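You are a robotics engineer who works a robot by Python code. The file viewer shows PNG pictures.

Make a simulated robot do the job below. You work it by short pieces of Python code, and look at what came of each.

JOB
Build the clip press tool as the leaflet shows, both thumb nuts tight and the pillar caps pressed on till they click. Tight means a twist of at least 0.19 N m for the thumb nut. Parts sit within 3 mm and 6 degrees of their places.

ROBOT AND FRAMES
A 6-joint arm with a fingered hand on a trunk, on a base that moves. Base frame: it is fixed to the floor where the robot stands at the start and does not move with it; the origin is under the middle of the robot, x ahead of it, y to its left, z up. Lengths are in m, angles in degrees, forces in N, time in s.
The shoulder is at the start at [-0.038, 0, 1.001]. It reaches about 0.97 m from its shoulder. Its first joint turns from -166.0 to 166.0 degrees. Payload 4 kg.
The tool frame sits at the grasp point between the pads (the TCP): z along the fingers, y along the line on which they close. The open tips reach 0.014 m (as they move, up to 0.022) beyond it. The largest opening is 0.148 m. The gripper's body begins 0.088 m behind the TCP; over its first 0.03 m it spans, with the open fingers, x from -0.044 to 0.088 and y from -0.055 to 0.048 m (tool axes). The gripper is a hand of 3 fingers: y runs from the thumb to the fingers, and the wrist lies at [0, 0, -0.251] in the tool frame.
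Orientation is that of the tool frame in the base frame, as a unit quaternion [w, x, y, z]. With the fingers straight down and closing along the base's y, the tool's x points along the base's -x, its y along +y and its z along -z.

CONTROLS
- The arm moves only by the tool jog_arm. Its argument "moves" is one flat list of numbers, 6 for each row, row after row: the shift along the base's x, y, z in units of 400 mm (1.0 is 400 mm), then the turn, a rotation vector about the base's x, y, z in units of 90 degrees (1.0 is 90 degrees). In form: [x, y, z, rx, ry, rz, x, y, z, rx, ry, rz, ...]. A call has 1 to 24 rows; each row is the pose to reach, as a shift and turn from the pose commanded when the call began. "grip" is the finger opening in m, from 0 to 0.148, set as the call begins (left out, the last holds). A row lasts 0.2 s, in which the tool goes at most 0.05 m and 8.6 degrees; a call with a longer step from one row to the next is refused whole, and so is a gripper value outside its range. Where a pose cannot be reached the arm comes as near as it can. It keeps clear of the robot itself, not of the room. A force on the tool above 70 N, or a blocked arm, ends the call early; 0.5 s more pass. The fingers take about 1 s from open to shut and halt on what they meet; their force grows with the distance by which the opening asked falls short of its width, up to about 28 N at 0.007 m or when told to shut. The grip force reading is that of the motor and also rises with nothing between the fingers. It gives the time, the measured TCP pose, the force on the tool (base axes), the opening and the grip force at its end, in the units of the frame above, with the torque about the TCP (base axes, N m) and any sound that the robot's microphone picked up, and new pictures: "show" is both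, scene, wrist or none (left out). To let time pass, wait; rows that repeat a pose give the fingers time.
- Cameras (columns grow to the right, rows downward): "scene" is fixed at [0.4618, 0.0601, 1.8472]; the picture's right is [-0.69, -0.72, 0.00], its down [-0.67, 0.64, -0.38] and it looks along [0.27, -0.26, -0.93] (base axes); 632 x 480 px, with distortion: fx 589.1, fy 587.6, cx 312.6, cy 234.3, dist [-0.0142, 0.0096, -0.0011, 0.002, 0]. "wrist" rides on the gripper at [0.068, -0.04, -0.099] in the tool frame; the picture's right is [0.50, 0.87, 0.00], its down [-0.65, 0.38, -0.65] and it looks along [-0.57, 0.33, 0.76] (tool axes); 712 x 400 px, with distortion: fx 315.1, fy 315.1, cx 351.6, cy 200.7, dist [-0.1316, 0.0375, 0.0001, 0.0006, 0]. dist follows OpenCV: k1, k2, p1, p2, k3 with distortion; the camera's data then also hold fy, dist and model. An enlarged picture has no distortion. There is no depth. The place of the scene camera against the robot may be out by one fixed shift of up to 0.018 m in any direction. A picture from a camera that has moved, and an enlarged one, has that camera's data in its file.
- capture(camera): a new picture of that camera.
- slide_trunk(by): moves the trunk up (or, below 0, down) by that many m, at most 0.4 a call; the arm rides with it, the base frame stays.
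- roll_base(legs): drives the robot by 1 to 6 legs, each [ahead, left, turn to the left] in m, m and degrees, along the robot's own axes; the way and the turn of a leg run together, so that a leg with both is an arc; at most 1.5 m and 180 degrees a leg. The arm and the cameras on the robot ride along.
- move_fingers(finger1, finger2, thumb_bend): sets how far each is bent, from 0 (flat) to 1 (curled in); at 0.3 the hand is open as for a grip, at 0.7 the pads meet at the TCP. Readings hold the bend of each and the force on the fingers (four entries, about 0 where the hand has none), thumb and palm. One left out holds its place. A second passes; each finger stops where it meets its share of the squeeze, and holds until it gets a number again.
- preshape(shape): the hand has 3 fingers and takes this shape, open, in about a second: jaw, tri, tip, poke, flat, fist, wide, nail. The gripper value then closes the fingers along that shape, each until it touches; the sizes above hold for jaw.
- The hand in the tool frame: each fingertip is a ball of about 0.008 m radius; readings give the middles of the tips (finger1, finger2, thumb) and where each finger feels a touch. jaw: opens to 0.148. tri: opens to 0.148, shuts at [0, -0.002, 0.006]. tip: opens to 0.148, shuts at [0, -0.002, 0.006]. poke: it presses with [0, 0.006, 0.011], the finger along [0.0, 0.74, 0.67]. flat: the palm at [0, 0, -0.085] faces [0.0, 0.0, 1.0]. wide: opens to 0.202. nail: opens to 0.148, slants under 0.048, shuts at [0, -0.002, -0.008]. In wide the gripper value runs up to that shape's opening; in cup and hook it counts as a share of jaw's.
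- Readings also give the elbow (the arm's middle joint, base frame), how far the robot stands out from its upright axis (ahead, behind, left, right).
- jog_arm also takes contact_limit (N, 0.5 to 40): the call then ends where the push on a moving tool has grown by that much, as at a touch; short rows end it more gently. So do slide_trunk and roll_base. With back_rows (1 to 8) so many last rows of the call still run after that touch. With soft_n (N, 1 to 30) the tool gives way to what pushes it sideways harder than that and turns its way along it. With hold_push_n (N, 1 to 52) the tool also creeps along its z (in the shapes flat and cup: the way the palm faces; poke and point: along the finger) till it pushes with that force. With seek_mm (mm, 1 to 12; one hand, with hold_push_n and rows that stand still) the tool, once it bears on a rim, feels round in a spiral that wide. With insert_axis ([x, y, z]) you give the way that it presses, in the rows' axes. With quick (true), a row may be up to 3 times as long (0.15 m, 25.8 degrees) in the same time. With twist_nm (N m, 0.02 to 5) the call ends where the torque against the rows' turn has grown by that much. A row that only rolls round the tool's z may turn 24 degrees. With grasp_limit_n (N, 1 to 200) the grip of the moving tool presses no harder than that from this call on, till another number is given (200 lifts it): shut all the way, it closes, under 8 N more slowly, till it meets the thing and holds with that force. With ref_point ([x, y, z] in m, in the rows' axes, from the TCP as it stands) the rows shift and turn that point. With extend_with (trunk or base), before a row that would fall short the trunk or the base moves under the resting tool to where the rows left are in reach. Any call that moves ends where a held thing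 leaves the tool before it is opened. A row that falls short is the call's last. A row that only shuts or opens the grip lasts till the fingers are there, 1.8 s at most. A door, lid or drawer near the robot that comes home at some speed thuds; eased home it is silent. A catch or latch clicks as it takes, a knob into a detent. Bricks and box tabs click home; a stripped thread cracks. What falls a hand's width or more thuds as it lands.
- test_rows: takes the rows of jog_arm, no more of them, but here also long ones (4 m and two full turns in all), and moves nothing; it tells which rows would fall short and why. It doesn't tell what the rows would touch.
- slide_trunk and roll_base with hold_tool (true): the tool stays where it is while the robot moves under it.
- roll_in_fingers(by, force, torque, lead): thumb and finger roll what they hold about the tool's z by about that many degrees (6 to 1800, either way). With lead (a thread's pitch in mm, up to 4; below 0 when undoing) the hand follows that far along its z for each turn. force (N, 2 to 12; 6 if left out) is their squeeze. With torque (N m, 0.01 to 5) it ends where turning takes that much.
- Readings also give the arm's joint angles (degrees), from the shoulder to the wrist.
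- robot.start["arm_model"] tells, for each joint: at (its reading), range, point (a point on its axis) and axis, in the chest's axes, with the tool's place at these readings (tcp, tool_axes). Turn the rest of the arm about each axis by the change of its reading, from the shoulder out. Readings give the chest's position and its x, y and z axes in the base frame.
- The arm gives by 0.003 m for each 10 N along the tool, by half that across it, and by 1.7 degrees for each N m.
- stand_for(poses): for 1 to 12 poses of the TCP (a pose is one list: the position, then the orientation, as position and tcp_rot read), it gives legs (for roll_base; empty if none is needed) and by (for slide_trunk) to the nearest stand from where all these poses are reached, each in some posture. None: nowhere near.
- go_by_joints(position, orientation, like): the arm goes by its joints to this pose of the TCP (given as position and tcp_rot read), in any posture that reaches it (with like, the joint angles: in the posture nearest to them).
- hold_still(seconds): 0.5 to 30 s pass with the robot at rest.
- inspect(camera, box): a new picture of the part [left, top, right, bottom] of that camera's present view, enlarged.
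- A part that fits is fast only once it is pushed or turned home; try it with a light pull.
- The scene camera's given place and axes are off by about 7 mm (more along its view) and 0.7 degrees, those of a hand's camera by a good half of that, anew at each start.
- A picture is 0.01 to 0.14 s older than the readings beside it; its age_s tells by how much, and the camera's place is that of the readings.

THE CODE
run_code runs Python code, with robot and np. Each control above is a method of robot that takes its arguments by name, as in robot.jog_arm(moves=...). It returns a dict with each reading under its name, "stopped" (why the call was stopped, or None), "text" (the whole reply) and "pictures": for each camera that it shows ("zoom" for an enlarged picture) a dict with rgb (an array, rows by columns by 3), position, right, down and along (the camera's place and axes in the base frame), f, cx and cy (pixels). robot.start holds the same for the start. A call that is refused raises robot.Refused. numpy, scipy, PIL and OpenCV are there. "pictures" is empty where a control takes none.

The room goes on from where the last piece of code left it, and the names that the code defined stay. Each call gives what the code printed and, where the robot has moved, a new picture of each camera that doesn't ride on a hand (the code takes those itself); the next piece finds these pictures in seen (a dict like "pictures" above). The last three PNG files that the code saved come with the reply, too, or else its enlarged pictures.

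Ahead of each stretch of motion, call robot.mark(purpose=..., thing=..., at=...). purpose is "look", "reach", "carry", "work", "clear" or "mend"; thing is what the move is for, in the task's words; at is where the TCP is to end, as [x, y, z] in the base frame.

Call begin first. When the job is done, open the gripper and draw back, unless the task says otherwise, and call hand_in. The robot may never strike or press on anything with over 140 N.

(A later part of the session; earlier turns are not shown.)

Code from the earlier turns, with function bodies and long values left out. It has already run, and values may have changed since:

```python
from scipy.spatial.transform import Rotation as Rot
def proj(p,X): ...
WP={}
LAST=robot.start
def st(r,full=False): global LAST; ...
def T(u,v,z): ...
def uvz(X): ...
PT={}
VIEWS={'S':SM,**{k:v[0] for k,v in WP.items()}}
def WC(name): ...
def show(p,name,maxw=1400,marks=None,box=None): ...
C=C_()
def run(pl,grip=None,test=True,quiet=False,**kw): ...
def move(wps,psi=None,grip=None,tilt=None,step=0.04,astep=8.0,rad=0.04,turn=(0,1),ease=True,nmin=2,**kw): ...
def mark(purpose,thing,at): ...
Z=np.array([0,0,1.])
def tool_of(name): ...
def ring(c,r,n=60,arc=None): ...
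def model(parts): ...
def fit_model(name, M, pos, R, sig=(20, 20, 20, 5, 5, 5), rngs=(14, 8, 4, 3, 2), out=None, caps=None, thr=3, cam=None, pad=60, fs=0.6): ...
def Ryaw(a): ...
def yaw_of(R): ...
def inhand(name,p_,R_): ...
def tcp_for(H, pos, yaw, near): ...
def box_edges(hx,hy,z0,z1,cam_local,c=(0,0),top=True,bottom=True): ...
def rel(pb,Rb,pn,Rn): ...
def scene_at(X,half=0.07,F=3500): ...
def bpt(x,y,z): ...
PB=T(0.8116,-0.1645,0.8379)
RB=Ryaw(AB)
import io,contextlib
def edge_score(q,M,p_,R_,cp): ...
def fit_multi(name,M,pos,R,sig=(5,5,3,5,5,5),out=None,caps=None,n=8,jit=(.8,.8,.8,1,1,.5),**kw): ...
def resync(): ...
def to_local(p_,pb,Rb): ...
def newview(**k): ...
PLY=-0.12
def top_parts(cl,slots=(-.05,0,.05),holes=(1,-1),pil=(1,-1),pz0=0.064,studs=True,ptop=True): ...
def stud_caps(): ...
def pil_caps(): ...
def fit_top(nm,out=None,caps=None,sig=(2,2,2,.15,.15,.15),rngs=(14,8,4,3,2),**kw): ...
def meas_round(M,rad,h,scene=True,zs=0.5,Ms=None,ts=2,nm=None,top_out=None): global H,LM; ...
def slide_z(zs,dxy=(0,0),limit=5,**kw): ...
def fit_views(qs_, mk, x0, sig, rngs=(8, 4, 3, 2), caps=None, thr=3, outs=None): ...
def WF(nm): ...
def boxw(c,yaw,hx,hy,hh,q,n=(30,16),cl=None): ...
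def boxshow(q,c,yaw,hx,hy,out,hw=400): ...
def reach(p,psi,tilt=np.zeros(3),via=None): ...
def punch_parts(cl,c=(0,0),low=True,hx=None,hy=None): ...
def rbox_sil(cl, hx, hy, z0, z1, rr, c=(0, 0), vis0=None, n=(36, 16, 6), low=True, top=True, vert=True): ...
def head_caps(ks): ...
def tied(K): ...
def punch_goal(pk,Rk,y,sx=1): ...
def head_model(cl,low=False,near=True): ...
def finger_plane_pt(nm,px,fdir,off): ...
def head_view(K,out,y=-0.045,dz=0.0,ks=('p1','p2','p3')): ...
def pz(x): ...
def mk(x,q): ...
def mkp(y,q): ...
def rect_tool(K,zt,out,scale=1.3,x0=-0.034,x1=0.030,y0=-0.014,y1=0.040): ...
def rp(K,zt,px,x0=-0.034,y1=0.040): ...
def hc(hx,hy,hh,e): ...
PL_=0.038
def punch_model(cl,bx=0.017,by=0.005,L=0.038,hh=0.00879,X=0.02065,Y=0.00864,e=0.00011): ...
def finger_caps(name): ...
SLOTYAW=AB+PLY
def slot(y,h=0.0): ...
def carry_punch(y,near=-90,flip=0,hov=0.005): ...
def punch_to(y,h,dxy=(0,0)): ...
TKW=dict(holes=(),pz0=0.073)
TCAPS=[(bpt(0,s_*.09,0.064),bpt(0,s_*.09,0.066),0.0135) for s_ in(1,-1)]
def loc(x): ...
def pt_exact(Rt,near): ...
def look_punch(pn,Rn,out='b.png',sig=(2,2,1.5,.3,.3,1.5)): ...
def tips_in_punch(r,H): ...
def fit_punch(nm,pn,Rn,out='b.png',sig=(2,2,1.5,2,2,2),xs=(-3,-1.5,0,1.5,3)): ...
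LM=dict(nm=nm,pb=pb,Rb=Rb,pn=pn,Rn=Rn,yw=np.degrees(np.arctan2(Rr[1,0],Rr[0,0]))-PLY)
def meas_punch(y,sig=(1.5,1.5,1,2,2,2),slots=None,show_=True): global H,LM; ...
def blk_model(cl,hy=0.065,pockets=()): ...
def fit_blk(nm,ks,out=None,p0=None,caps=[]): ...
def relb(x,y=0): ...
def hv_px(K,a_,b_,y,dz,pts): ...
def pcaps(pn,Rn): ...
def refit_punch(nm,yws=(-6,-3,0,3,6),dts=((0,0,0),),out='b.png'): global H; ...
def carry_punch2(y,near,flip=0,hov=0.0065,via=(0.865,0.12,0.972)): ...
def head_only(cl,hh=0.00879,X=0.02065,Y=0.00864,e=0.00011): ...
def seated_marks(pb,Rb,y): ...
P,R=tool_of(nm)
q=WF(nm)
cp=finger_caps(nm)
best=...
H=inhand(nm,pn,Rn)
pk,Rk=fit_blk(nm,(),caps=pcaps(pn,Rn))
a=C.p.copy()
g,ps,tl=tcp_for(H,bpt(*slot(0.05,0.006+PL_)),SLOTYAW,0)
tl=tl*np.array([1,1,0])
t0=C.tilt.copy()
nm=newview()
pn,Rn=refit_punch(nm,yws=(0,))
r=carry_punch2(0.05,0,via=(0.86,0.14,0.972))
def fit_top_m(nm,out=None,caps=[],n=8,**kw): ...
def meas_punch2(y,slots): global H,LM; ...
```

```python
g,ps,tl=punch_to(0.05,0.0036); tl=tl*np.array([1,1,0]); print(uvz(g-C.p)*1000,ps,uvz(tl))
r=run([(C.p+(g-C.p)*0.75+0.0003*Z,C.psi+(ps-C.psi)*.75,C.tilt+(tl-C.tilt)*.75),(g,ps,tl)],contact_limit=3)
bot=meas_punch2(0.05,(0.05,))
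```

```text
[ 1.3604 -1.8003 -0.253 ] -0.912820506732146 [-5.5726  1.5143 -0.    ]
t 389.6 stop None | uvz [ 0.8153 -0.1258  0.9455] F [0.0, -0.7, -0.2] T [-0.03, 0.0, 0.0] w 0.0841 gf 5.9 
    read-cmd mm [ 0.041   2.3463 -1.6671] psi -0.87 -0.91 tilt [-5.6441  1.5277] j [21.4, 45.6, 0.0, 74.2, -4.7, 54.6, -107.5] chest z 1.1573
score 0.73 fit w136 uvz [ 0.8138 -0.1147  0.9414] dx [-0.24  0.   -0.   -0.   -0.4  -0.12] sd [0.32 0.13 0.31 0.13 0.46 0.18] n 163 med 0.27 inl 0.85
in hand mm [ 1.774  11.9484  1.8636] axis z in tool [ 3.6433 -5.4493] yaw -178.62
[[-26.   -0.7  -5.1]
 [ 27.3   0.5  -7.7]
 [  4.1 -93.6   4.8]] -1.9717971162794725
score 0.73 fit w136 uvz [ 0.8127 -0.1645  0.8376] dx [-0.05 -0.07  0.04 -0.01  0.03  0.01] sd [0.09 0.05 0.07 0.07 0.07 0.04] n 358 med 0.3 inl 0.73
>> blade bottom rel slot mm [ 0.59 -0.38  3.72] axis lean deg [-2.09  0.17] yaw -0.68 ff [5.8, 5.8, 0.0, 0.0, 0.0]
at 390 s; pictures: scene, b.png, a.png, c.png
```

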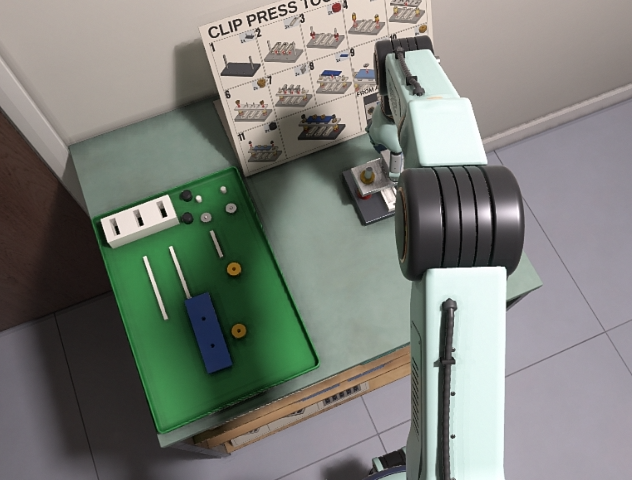

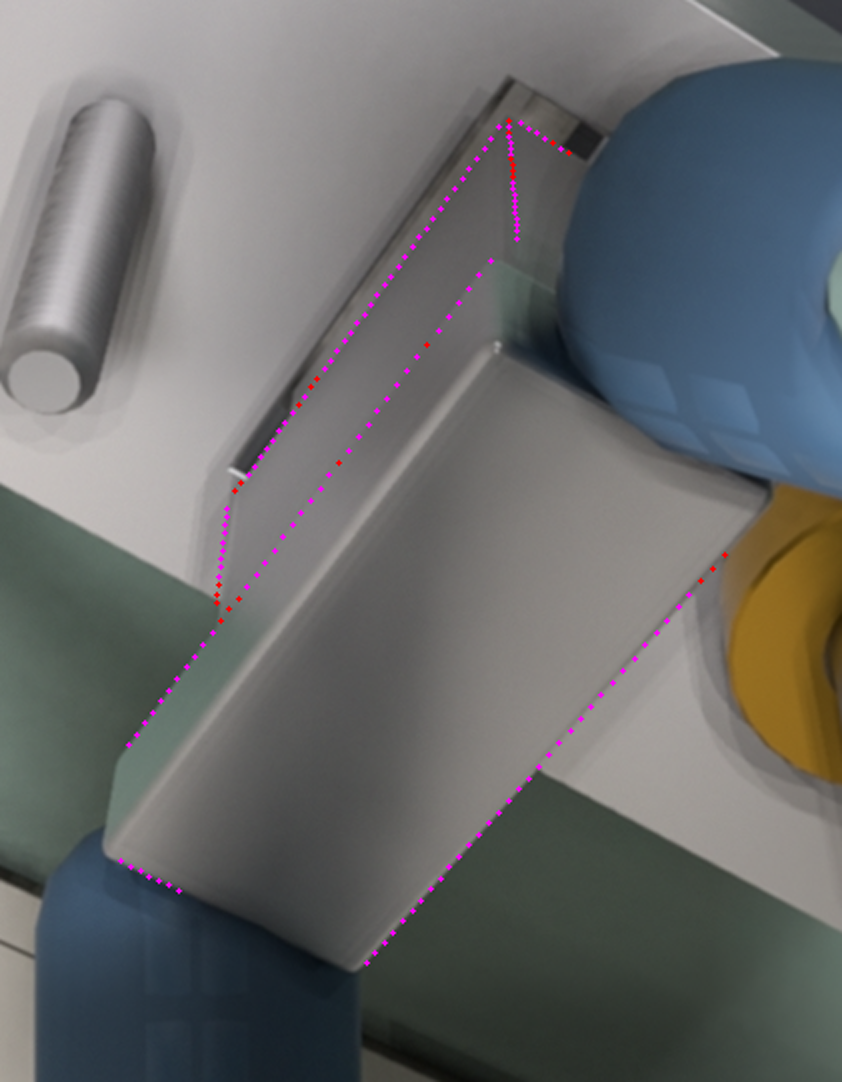

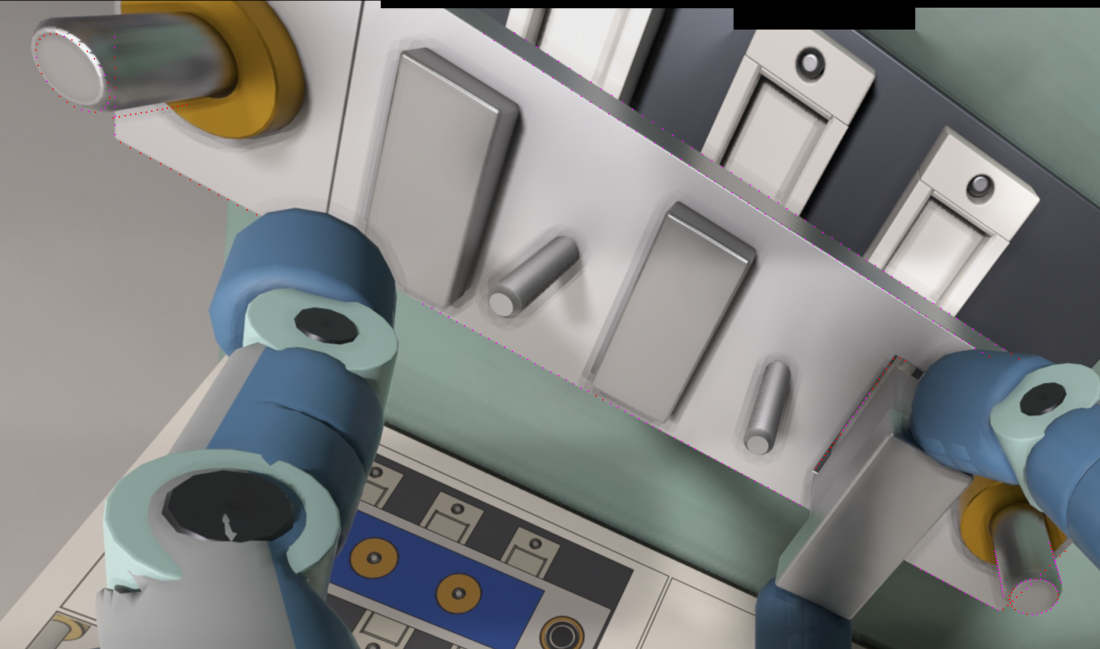

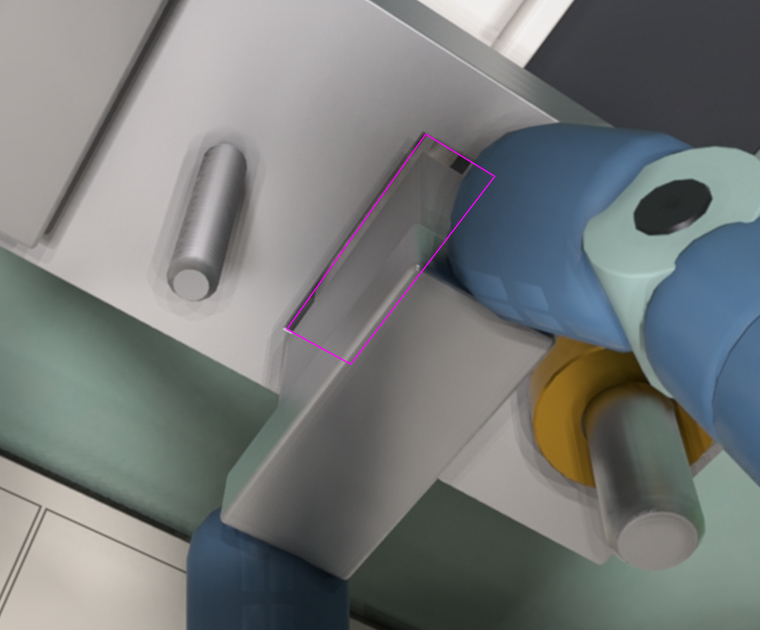

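```python
a=C.p+RB@np.array([-0.0003,0.0002,0])
pl=[(a-z_*1e-3*Z,C.psi,C.tilt) for z_ in (0.8,2.0,3.3,4.8,7,11,15.5,20,22.8,24.3)]
r=run(pl,contact_limit=3); print(r['finger forces'],r.get('touch'))
nm=newview(); show(WC(nm),'a.png')
```

```text
t 391.9 stop None | uvz [ 0.8157 -0.1266  0.9199] F [0.0, 0.4, -2.0] T [0.03, -0.02, -0.04] w 0.0842 gf 5.8 
    read-cmd mm [ 0.7624  1.3407 -2.9671] psi -0.87 -0.91 tilt [-5.6441  1.5277] j [21.4, 47.5, 0.0, 74.9, -4.9, 52.0, -107.2] chest z 1.1573
[5.9, 5.8, 0.1, 0.0, 0.1, 0.0] [[0.0209, 0.0135, 0.0076], [-0.022, 0.0132, 0.0072], None]
at 392 s; pictures: scene, a.png
```

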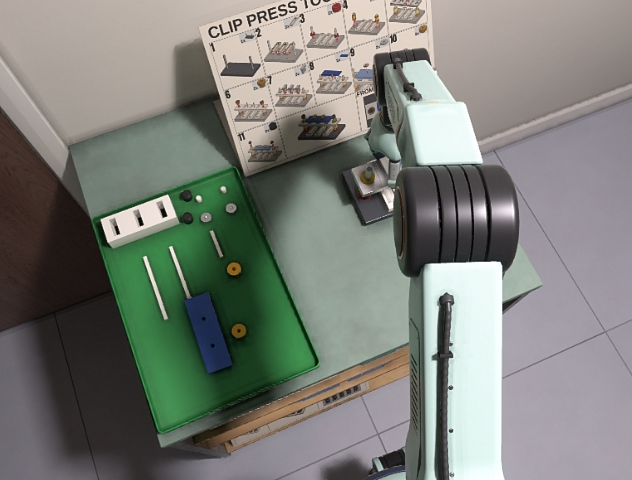

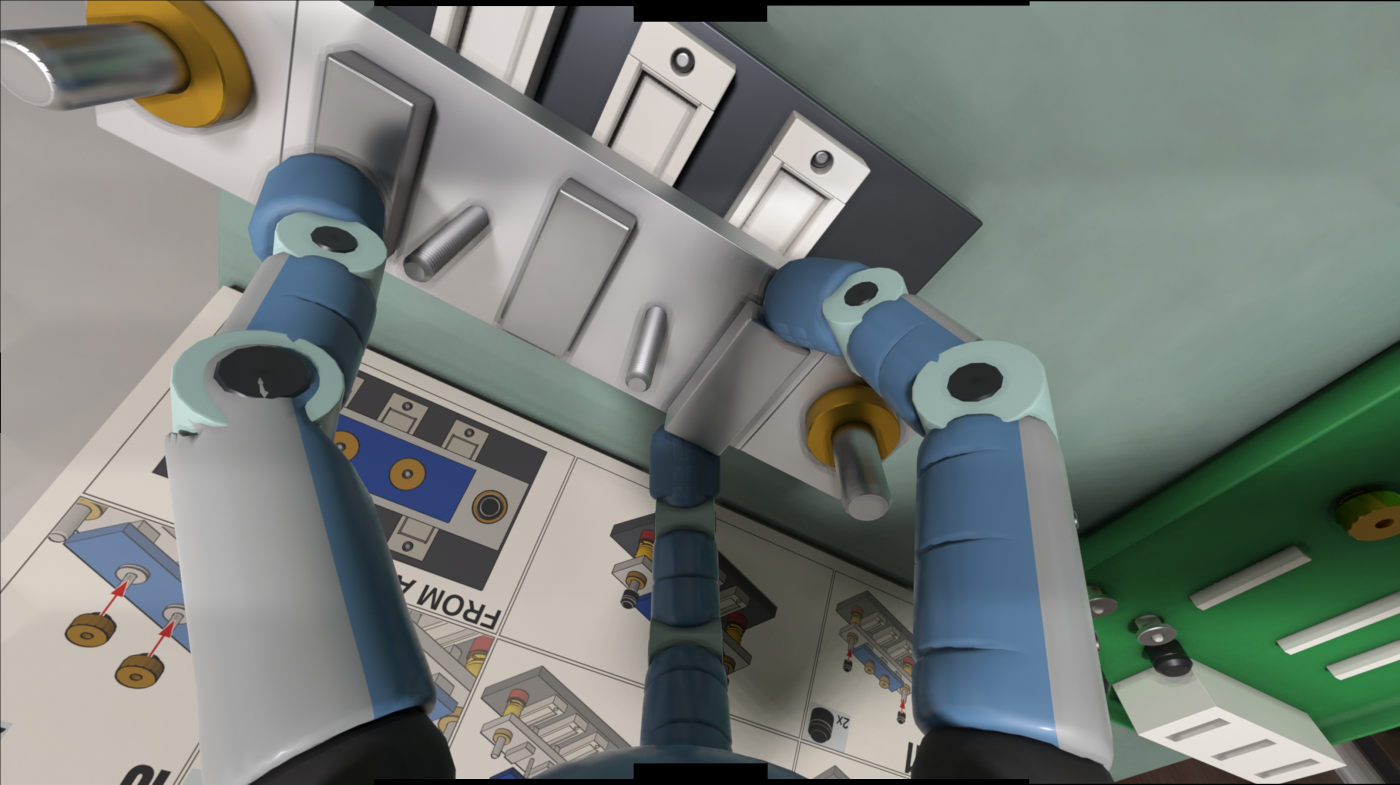

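```python
mark('clear','punch',C.p+0.045*Z)
r=st(robot.move_fingers(finger1=0.525,finger2=0.525)); print(r['fingertips'],r['finger forces'],[l for l in r['text'].split('\n') if 'sound' in l or 'click' in l or 'thud' in l])
nm=newview(); q=WC(nm); pb,Rb=fit_top_m(nm,'b.png',slots=())
mk={}
for i,y in enumerate((-.05,0,.05)): mk['t%d'%i],mk['b%d'%i]=seated_marks(pb,Rb,y)
c=proj(q,mk['t2'].mean(0))[0]
show(q,'a.png',marks=mk,box=(c[0]-900,c[1]-720,c[0]+300,c[1]+250))
```

```text
t 392.8 stop None | uvz [ 0.8156 -0.1265  0.9204] F [0.5, -0.4, 1.0] T [0.0, 0.04, 0.01] w 0.0935 gf 0.0 
[[0.0363, 0.0211, 0.0069], [-0.0364, 0.0201, 0.006], [-0.0003, -0.0818, 0.0059]] [0.0, 0.0, 0.0, 0.0, 0.0, 0.0] []
score 0.72 fit w138 uvz [ 0.8127 -0.1647  0.8379] dx [ 0.01 -0.07 -0.02  0.03 -0.    0.07] sd [0.1  0.07 0.08 0.08 0.07 0.05] n 346 med 0.4 inl 0.73
at 393 s; pictures: scene, b.png, a.png
```

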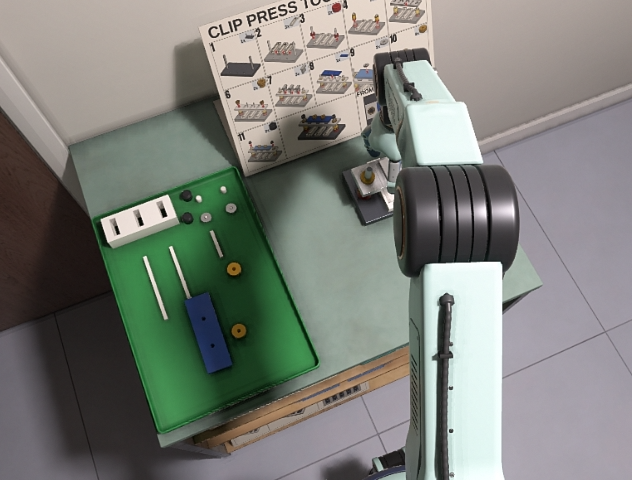

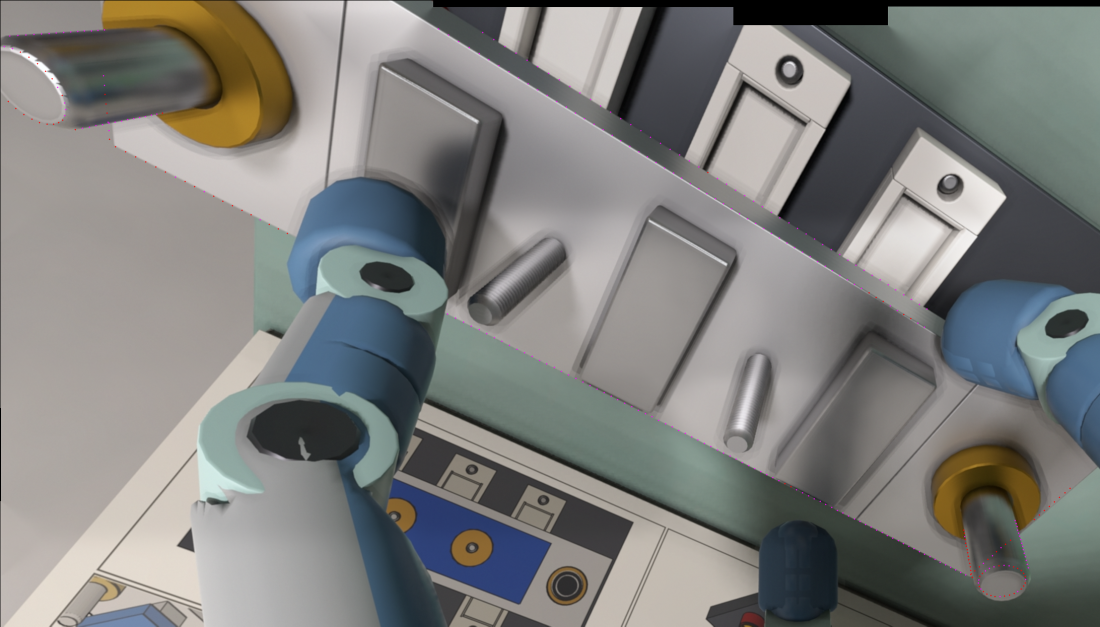

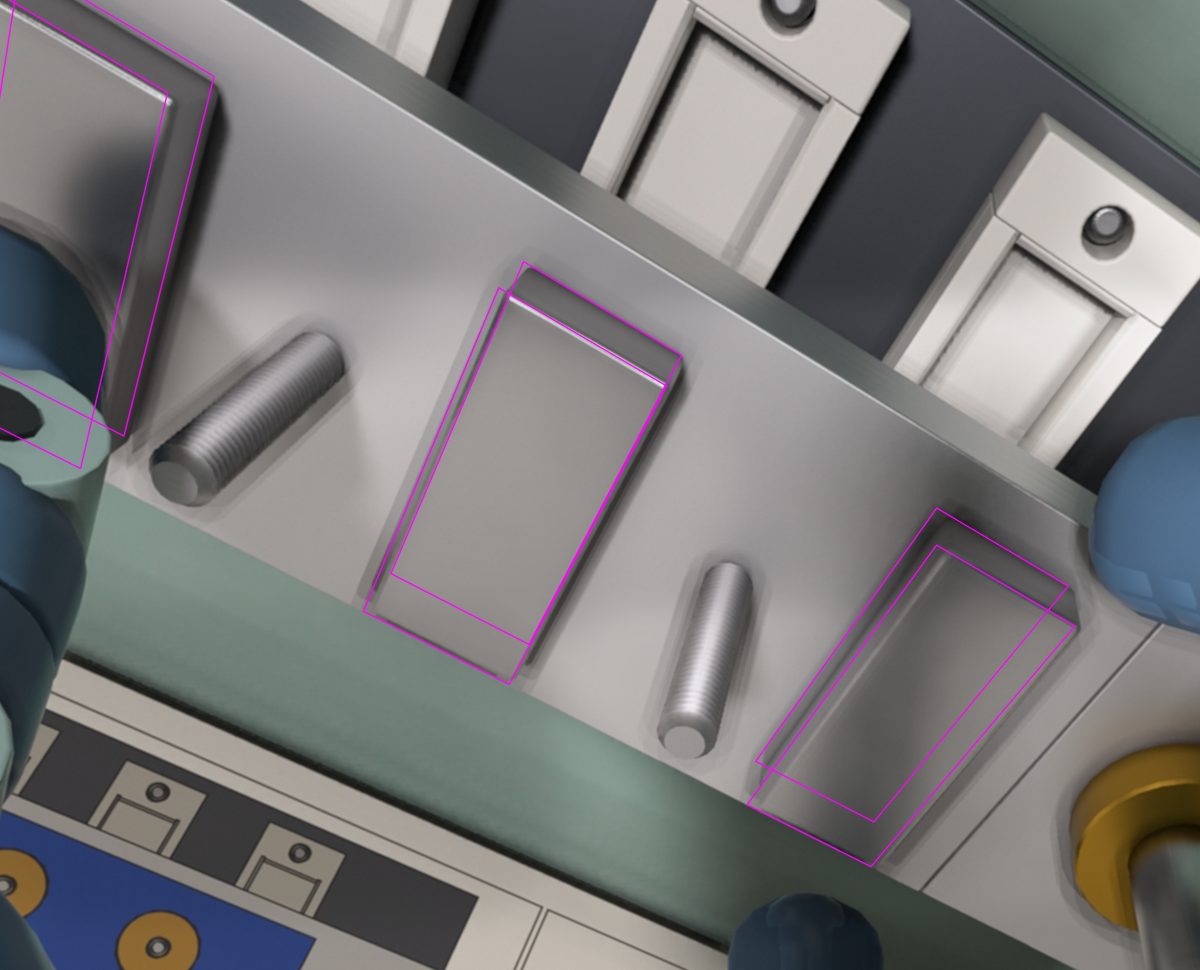

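```python
print({k:uvz(v).round(4).tolist() for k,v in PT.items()})
sq=scene_at(T(0.68,0.28,0.835),70); show(sq,'a.png')
print(list(VIEWS.keys())[-5:], [ (k,uvz(tool_of(k)[0]).round(3).tolist()) for k in VIEWS if k in WP and uvz(tool_of(k)[0])[0]<0.80 and uvz(tool_of(k)[0])[1]>0.12])
```

```text
{'nA_f': [0.7612, 0.1515, 0.8385], 'nA_n': [0.6672, 0.1537, 0.8385], 'nB_f': [0.7413, 0.374, 0.8384], 'nB_n': [0.6506, 0.3493, 0.8384], 'nC_l': [0.5587, 0.3729, 0.8384], 'nC_r': [0.5772, 0.2807, 0.8384], 'red1': [0.8298, 0.1513, 0.8387], 'red2': [0.7055, 0.2, 0.8387], 'spr1': [0.9371, 0.19, 0.8606], 'spr2': [0.6209, 0.3426, 0.8606], 'plL': [0.8209, 0.3805, 0.8441], 'plR': [0.8217, 0.2005, 0.844], 'bush1': [0.5901, 0.1662, 0.8437], 'bush2': [0.6057, 0.2196, 0.8438], 'bl_f': [0.6968, 0.2853, 0.8379], 'bl_n': [0.6469, 0.2868, 0.835], 'nut1': [0.7622, 0.2046, 0.8386], 'nut2': [0.6524, 0.236, 0.8386], 'w1': [0.8797, 0.2177, 0.835], 'w2': [0.8799, 0.1677, 0.8351], 'cap1': [0.9377, 0.2365, 0.8417], 'cap2': [0.8925, 0.25, 0.8417], 'pilL': [0.8151, -0.0745, 0.9344], 'pilR': [0.8111, -0.2546, 0.9344], 'pin1f': [0.8611, -0.1155, 0.8475], 'pin2f': [0.86, -0.1656, 0.8475], 'pin3f': [0.8589, -0.2156, 0.8475], 'pin1n': [0.7671, -0.1135, 0.8475], 'pin2n': [0.766, -0.1634, 0.8476], 'pin3n': [0.7648, -0.2135, 0.8472]}
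['w65', 'w135', 'w136', 'w137', 'w138'] [('w0', [0.364, 0.234, 1.154]), ('w1', [0.632, 0.235, 1.153]), ('w1b', [0.632, 0.235, 1.153]), ('w2', [0.683, 0.205, 1.153]), ('w3', [0.736, 0.148, 0.895]), ('w4', [0.731, 0.15, 0.853]), ('w10', [0.692, 0.37, 0.892])]
at 393 s; pictures: a.png
```

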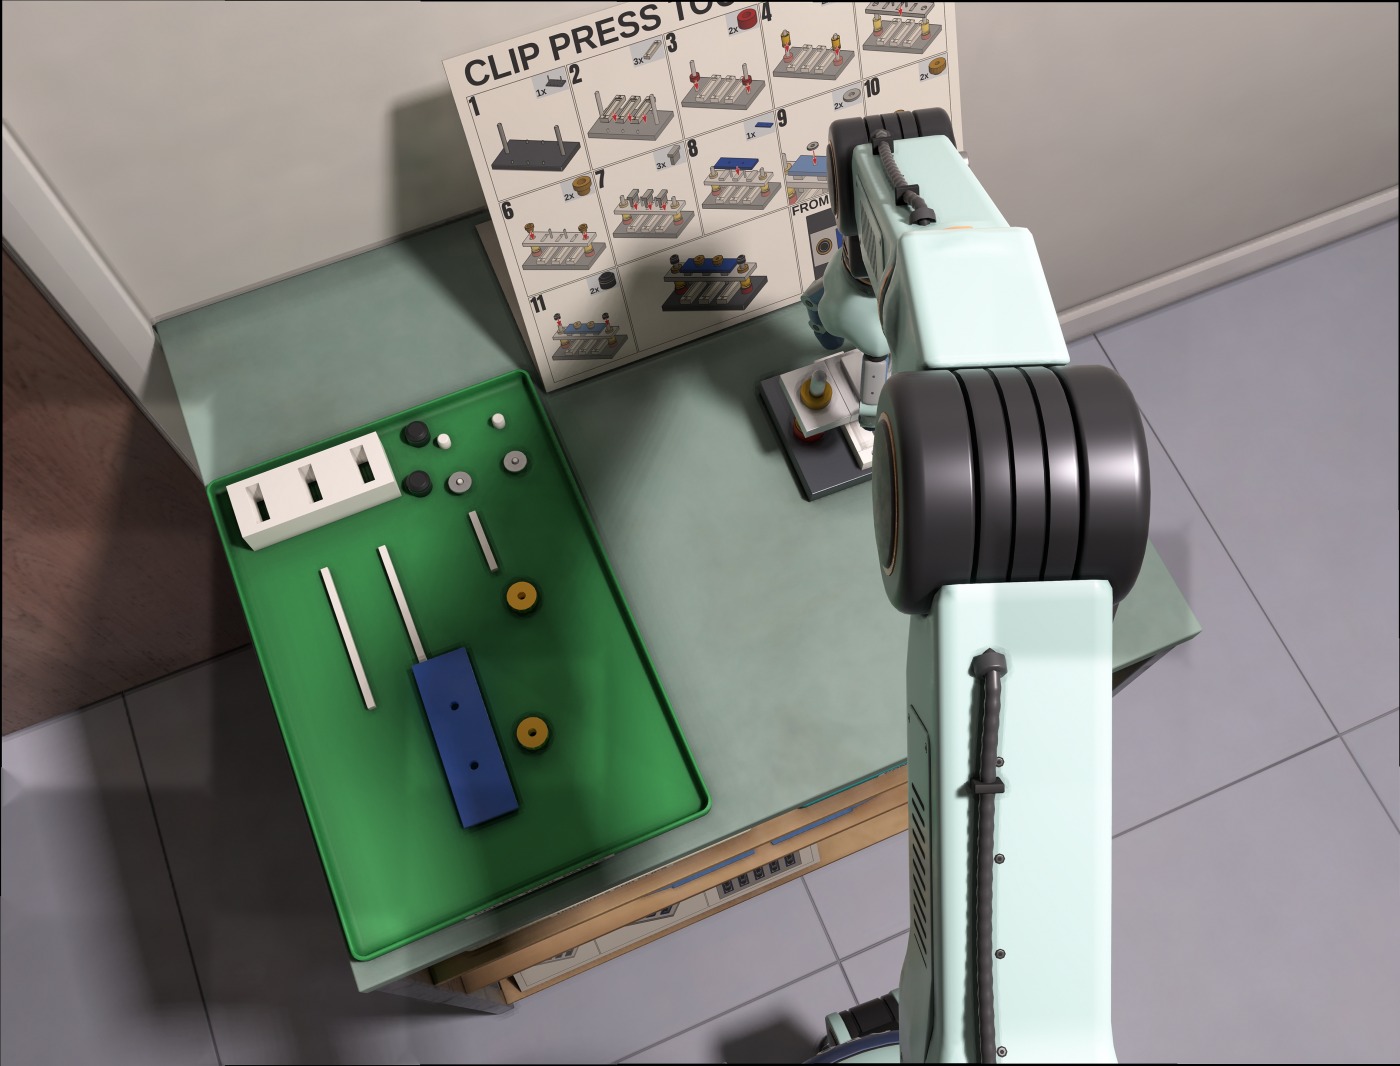

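```python
sq=scene_at(T(0.68,0.27,0.835),0.10); show(sq,'a.png')
q=WC('w10'); c=proj(q,T(0.672,0.286,0.835))[0]; print(c,q['rgb'].shape); show(q,'b.png')
q=WC('w4'); show(q,'c.png')
```

```text
[1153.7755  -36.6549] (1803, 3217, 3)
at 393 s; pictures: a.png, b.png, c.png
```

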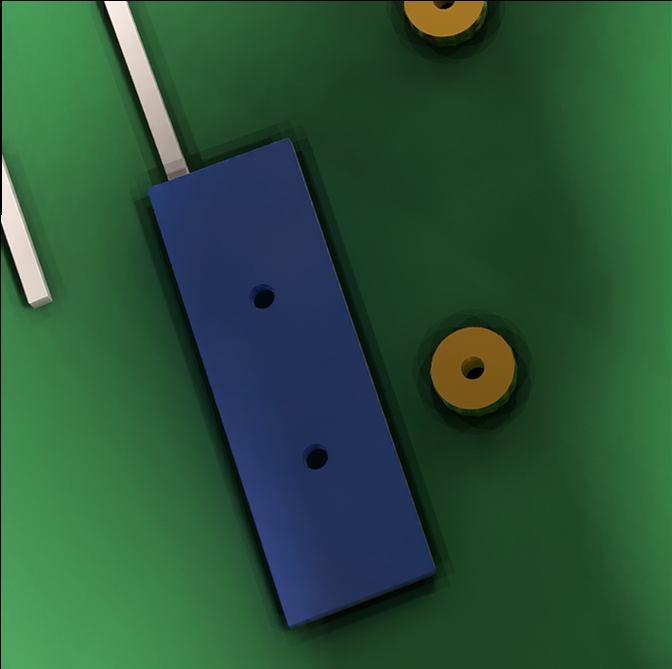

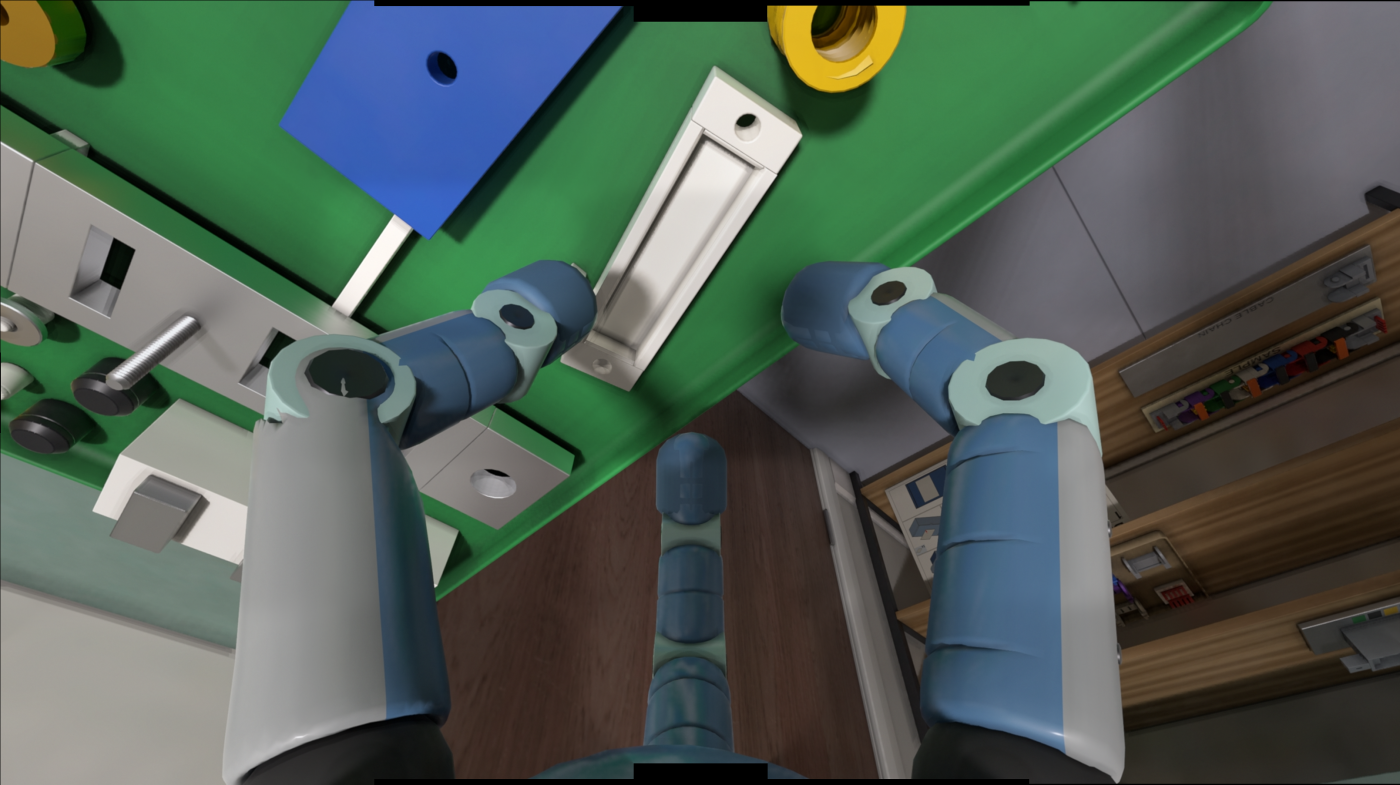

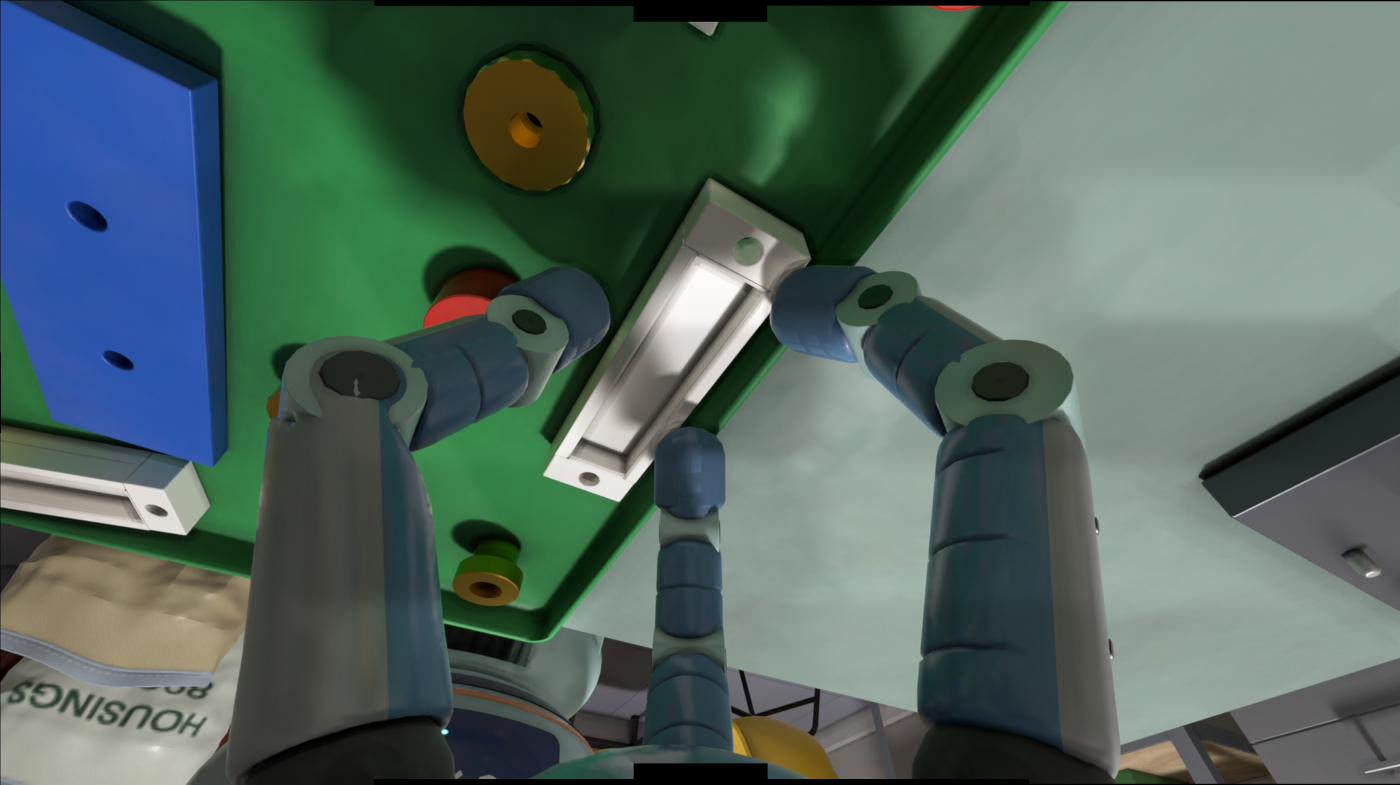

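```python
BD=dict(hx=0.068,hy=0.022,t=0.008,hr=0.0036)
def blue_model(cl,d=None,bottom=True,holes=(-.025,.025)):
    d=d or BD; parts=box_edges(d['hx'],d['hy'],-d['t'],0,cl,bottom=bottom)
    parts+=[ring((x,0,0),d['hr'],28) for x in holes]
    return model(parts)
pB=(PT['bl_n']+PT['bl_f'])/2; ex=PT['bl_f']-PT['bl_n']; ex/=np.linalg.norm(ex); ey=np.cross(Z,ex); ey/=np.linalg.norm(ey); RBl=np.stack([ex,ey,np.cross(ex,ey)],1)
for t_ in (0.006,0.007,0.008,0.009):
    d_=dict(BD,t=t_); q=WC('w4'); print(t_,end=' ')
    p_,R_=fit_multi('w4',blue_model(RBl.T@(q['position']-pB),d_),pB,RBl,sig=(2,2,2,1,1,1),n=6,out='a.png' if t_==0.008 else None)
p10,R10=fit_multi('w10',blue_model(RBl.T@(WC('w10')['position']-pB)),pB,RBl,sig=(2,2,2,1,1,1),n=6,out='b.png')
ps_,Rs_=fit_model('sc',blue_model(RBl.T@(sq['position']-pB),bottom=False),pB+T(0.003,0.001,0),RBl,sig=(5,5,.3,.2,.2,2),cam=sq,out='c.png'); print(uvz(ps_),yaw_of(Rs_),yaw_of(RBl),uvz(Rs_[:,2]))
```

```text
0.006 score 0.66 fit w4 uvz [0.6718 0.2863 0.8363] dx [-0.02  0.01 -0.01  0.    0.    0.  ] sd [0.22 0.17 0.23 0.11 0.08 0.06] n 482 med 0.34 inl 0.74
0.007 score 0.74 fit w4 uvz [0.674  0.2846 0.8385] dx [ 0.49 -0.34  0.51 -0.26 -0.16 -0.09] sd [0.23 0.16 0.24 0.13 0.09 0.06] n 482 med 0.54 inl 0.71
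0.008 score 0.85 fit w4 uvz [0.6704 0.2873 0.835 ] dx [-0.1   0.08 -0.12  0.04  0.05  0.03] sd [0.17 0.12 0.17 0.09 0.08 0.05] n 488 med 0.39 inl 0.8
0.009 score 0.76 fit w4 uvz [0.6713 0.2867 0.8358] dx [-0.03  0.02 -0.03  0.02  0.01  0.01] sd [0.2  0.14 0.19 0.1  0.07 0.05] n 487 med 0.41 inl 0.77
score 0.95 fit w10 uvz [0.6722 0.286  0.8357] dx [ 0.    0.01  0.01 -0.02  0.02 -0.01] sd [0.12 0.03 0.33 0.32 0.22 0.06] n 186 med 0.18 inl 0.95
fit sc uvz [0.6745 0.2871 0.8366] dx [-0.33  0.    0.15  0.09  0.01  0.52] sd [0.11 0.05 0.29 0.2  0.17 0.07] n 440 med 0.5 inl 0.77
[0.6745 0.2871 0.8366] -1.2140889138418822 -1.725259294363726 [-0.0587 -0.0003  0.9983]
at 393 s; pictures: a.png, b.png, c.png
```

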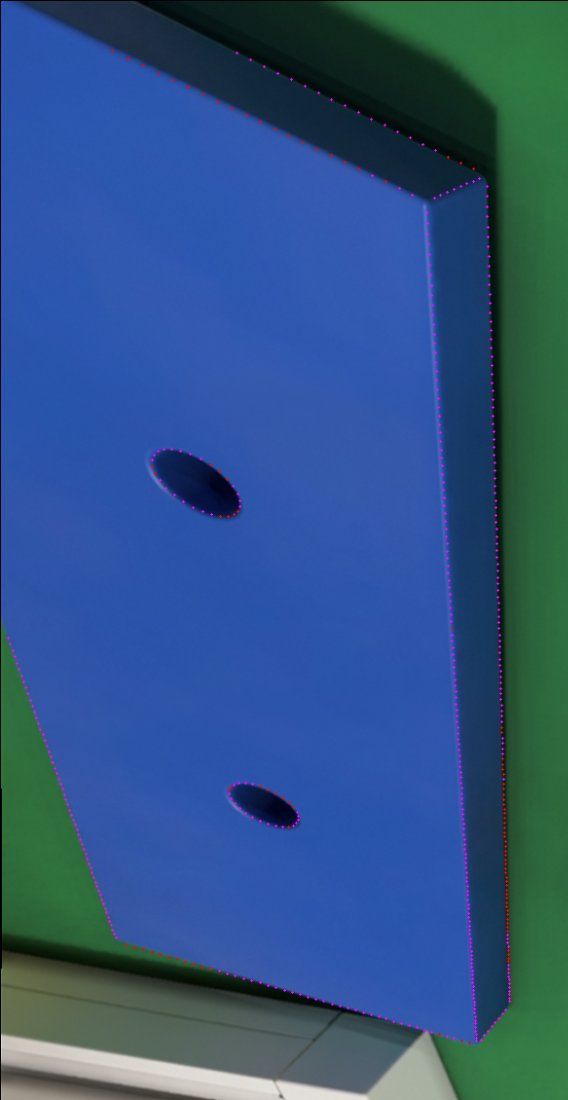

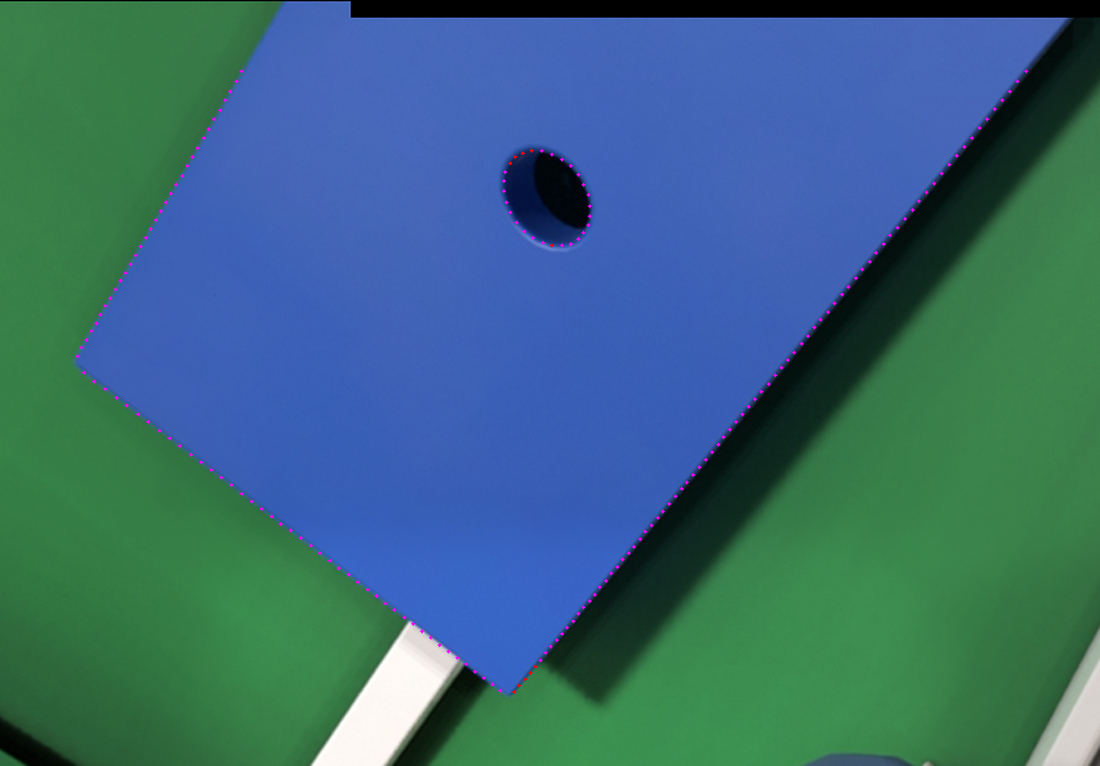

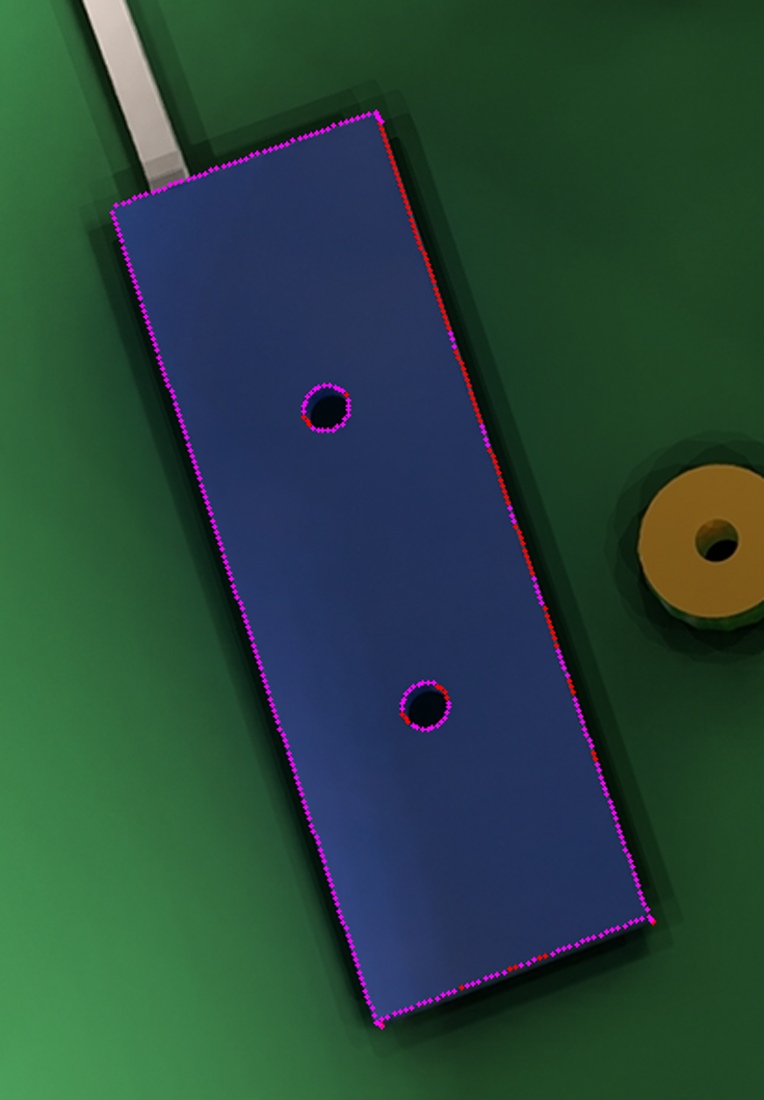

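```python
pBl=T(0.6745,0.2871,0.8362); RBl=Rs_.copy(); yb=yaw_of(RBl)
resync(); p0=uvz(C.p)
r=run([(T(p0[0],p0[1],p0[2]+dz),C.psi,C.tilt*k) for dz,k in ((0.004,1),(0.020,.9),(0.038,.6),(0.047,0.3))],grasp_limit_n=20)
gB=pBl+Ryaw(yb)@np.array([0.020,0.013,0]); gB[2]=0.8245+0.0153; mark('reach','blue plate',gB)
r=st(robot.preshape(shape='tip')); print(r['fingertips'])
gh=gB+0.022*Z; gg=uvz(gh)
r=move([T(p0[0]-0.03,p0[1]+0.13,0.968),T(gg[0]+0.002,gg[1]-0.006,0.905),gh],psi=yb,tilt=np.zeros(3),rad=[0.05,0.03],grip=0.080); print(r['fingertips'],r['bend'])
nm=newview(); q=WC(nm); pBl,RBl=fit_multi(nm,blue_model(RBl.T@(q['position']-pBl)),pBl,RBl,sig=(3,3,2,.4,.4,1),n=9,out='a.png',jit=(1.5,1.5,1,0,0,.4))
P,R=tool_of(nm); print('TCP in plate',(RBl.T@(P-pBl)*1000).round(1),yaw_of(RBl),uvz(RBl[:,2])); show(q,'b.png')
```

```text
t 394.1 stop None | uvz [ 0.8163 -0.1263  0.9675] F [0.5, -0.2, 0.0] T [0.01, -0.01, 0.01] w 0.0937 gf 0.1 
    read-cmd mm [0.6874 0.1659 0.1   ] psi -0.91 -0.87 tilt [-1.9284  0.3457] j [23.2, 43.8, 0.0, 73.4, 0.5, 57.1, -112.3] chest z 1.1573
t 395.0 stop None | uvz [ 0.8161 -0.1263  0.9674] F [-0.2, -0.2, -0.2] T [-0.02, -0.04, 0.0] w 0.1449 gf 0.1 
[[0.0694, 0.0412, 0.0078], [-0.0695, 0.0407, 0.0057], [0.0002, -0.0823, 0.0061]]
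t 398.3 stop None | uvz [0.695  0.2998 0.8644] F [0.0, 0.0, 0.0] T [0.01, 0.02, -0.01] w 0.0792 gf 0.0 
    read-cmd mm [0.2242 0.1463 2.6   ] psi -1.14 -1.21 tilt [-0.1537  0.2051] j [-21.4, 38.3, 0.0, 107.9, -4.2, 28.8, -63.6] chest z 1.1573
[[0.0408, 0.0238, 0.006], [-0.0408, 0.0246, 0.0067], [0.0004, -0.0472, 0.0058]] [0.49, 0.49, 0.48]
score 0.89 fit w139 uvz [0.6749 0.2873 0.8363] dx [-0.    0.   -0.02  0.03 -0.03 -0.01] sd [0.06 0.02 0.09 0.17 0.08 0.03] n 464 med 0.2 inl 0.9
TCP in plate [20.4 12.3 27.2] -1.49005158803091 [-0.0642  0.0004  0.9979]
at 398 s; pictures: scene, a.png, b.png
```

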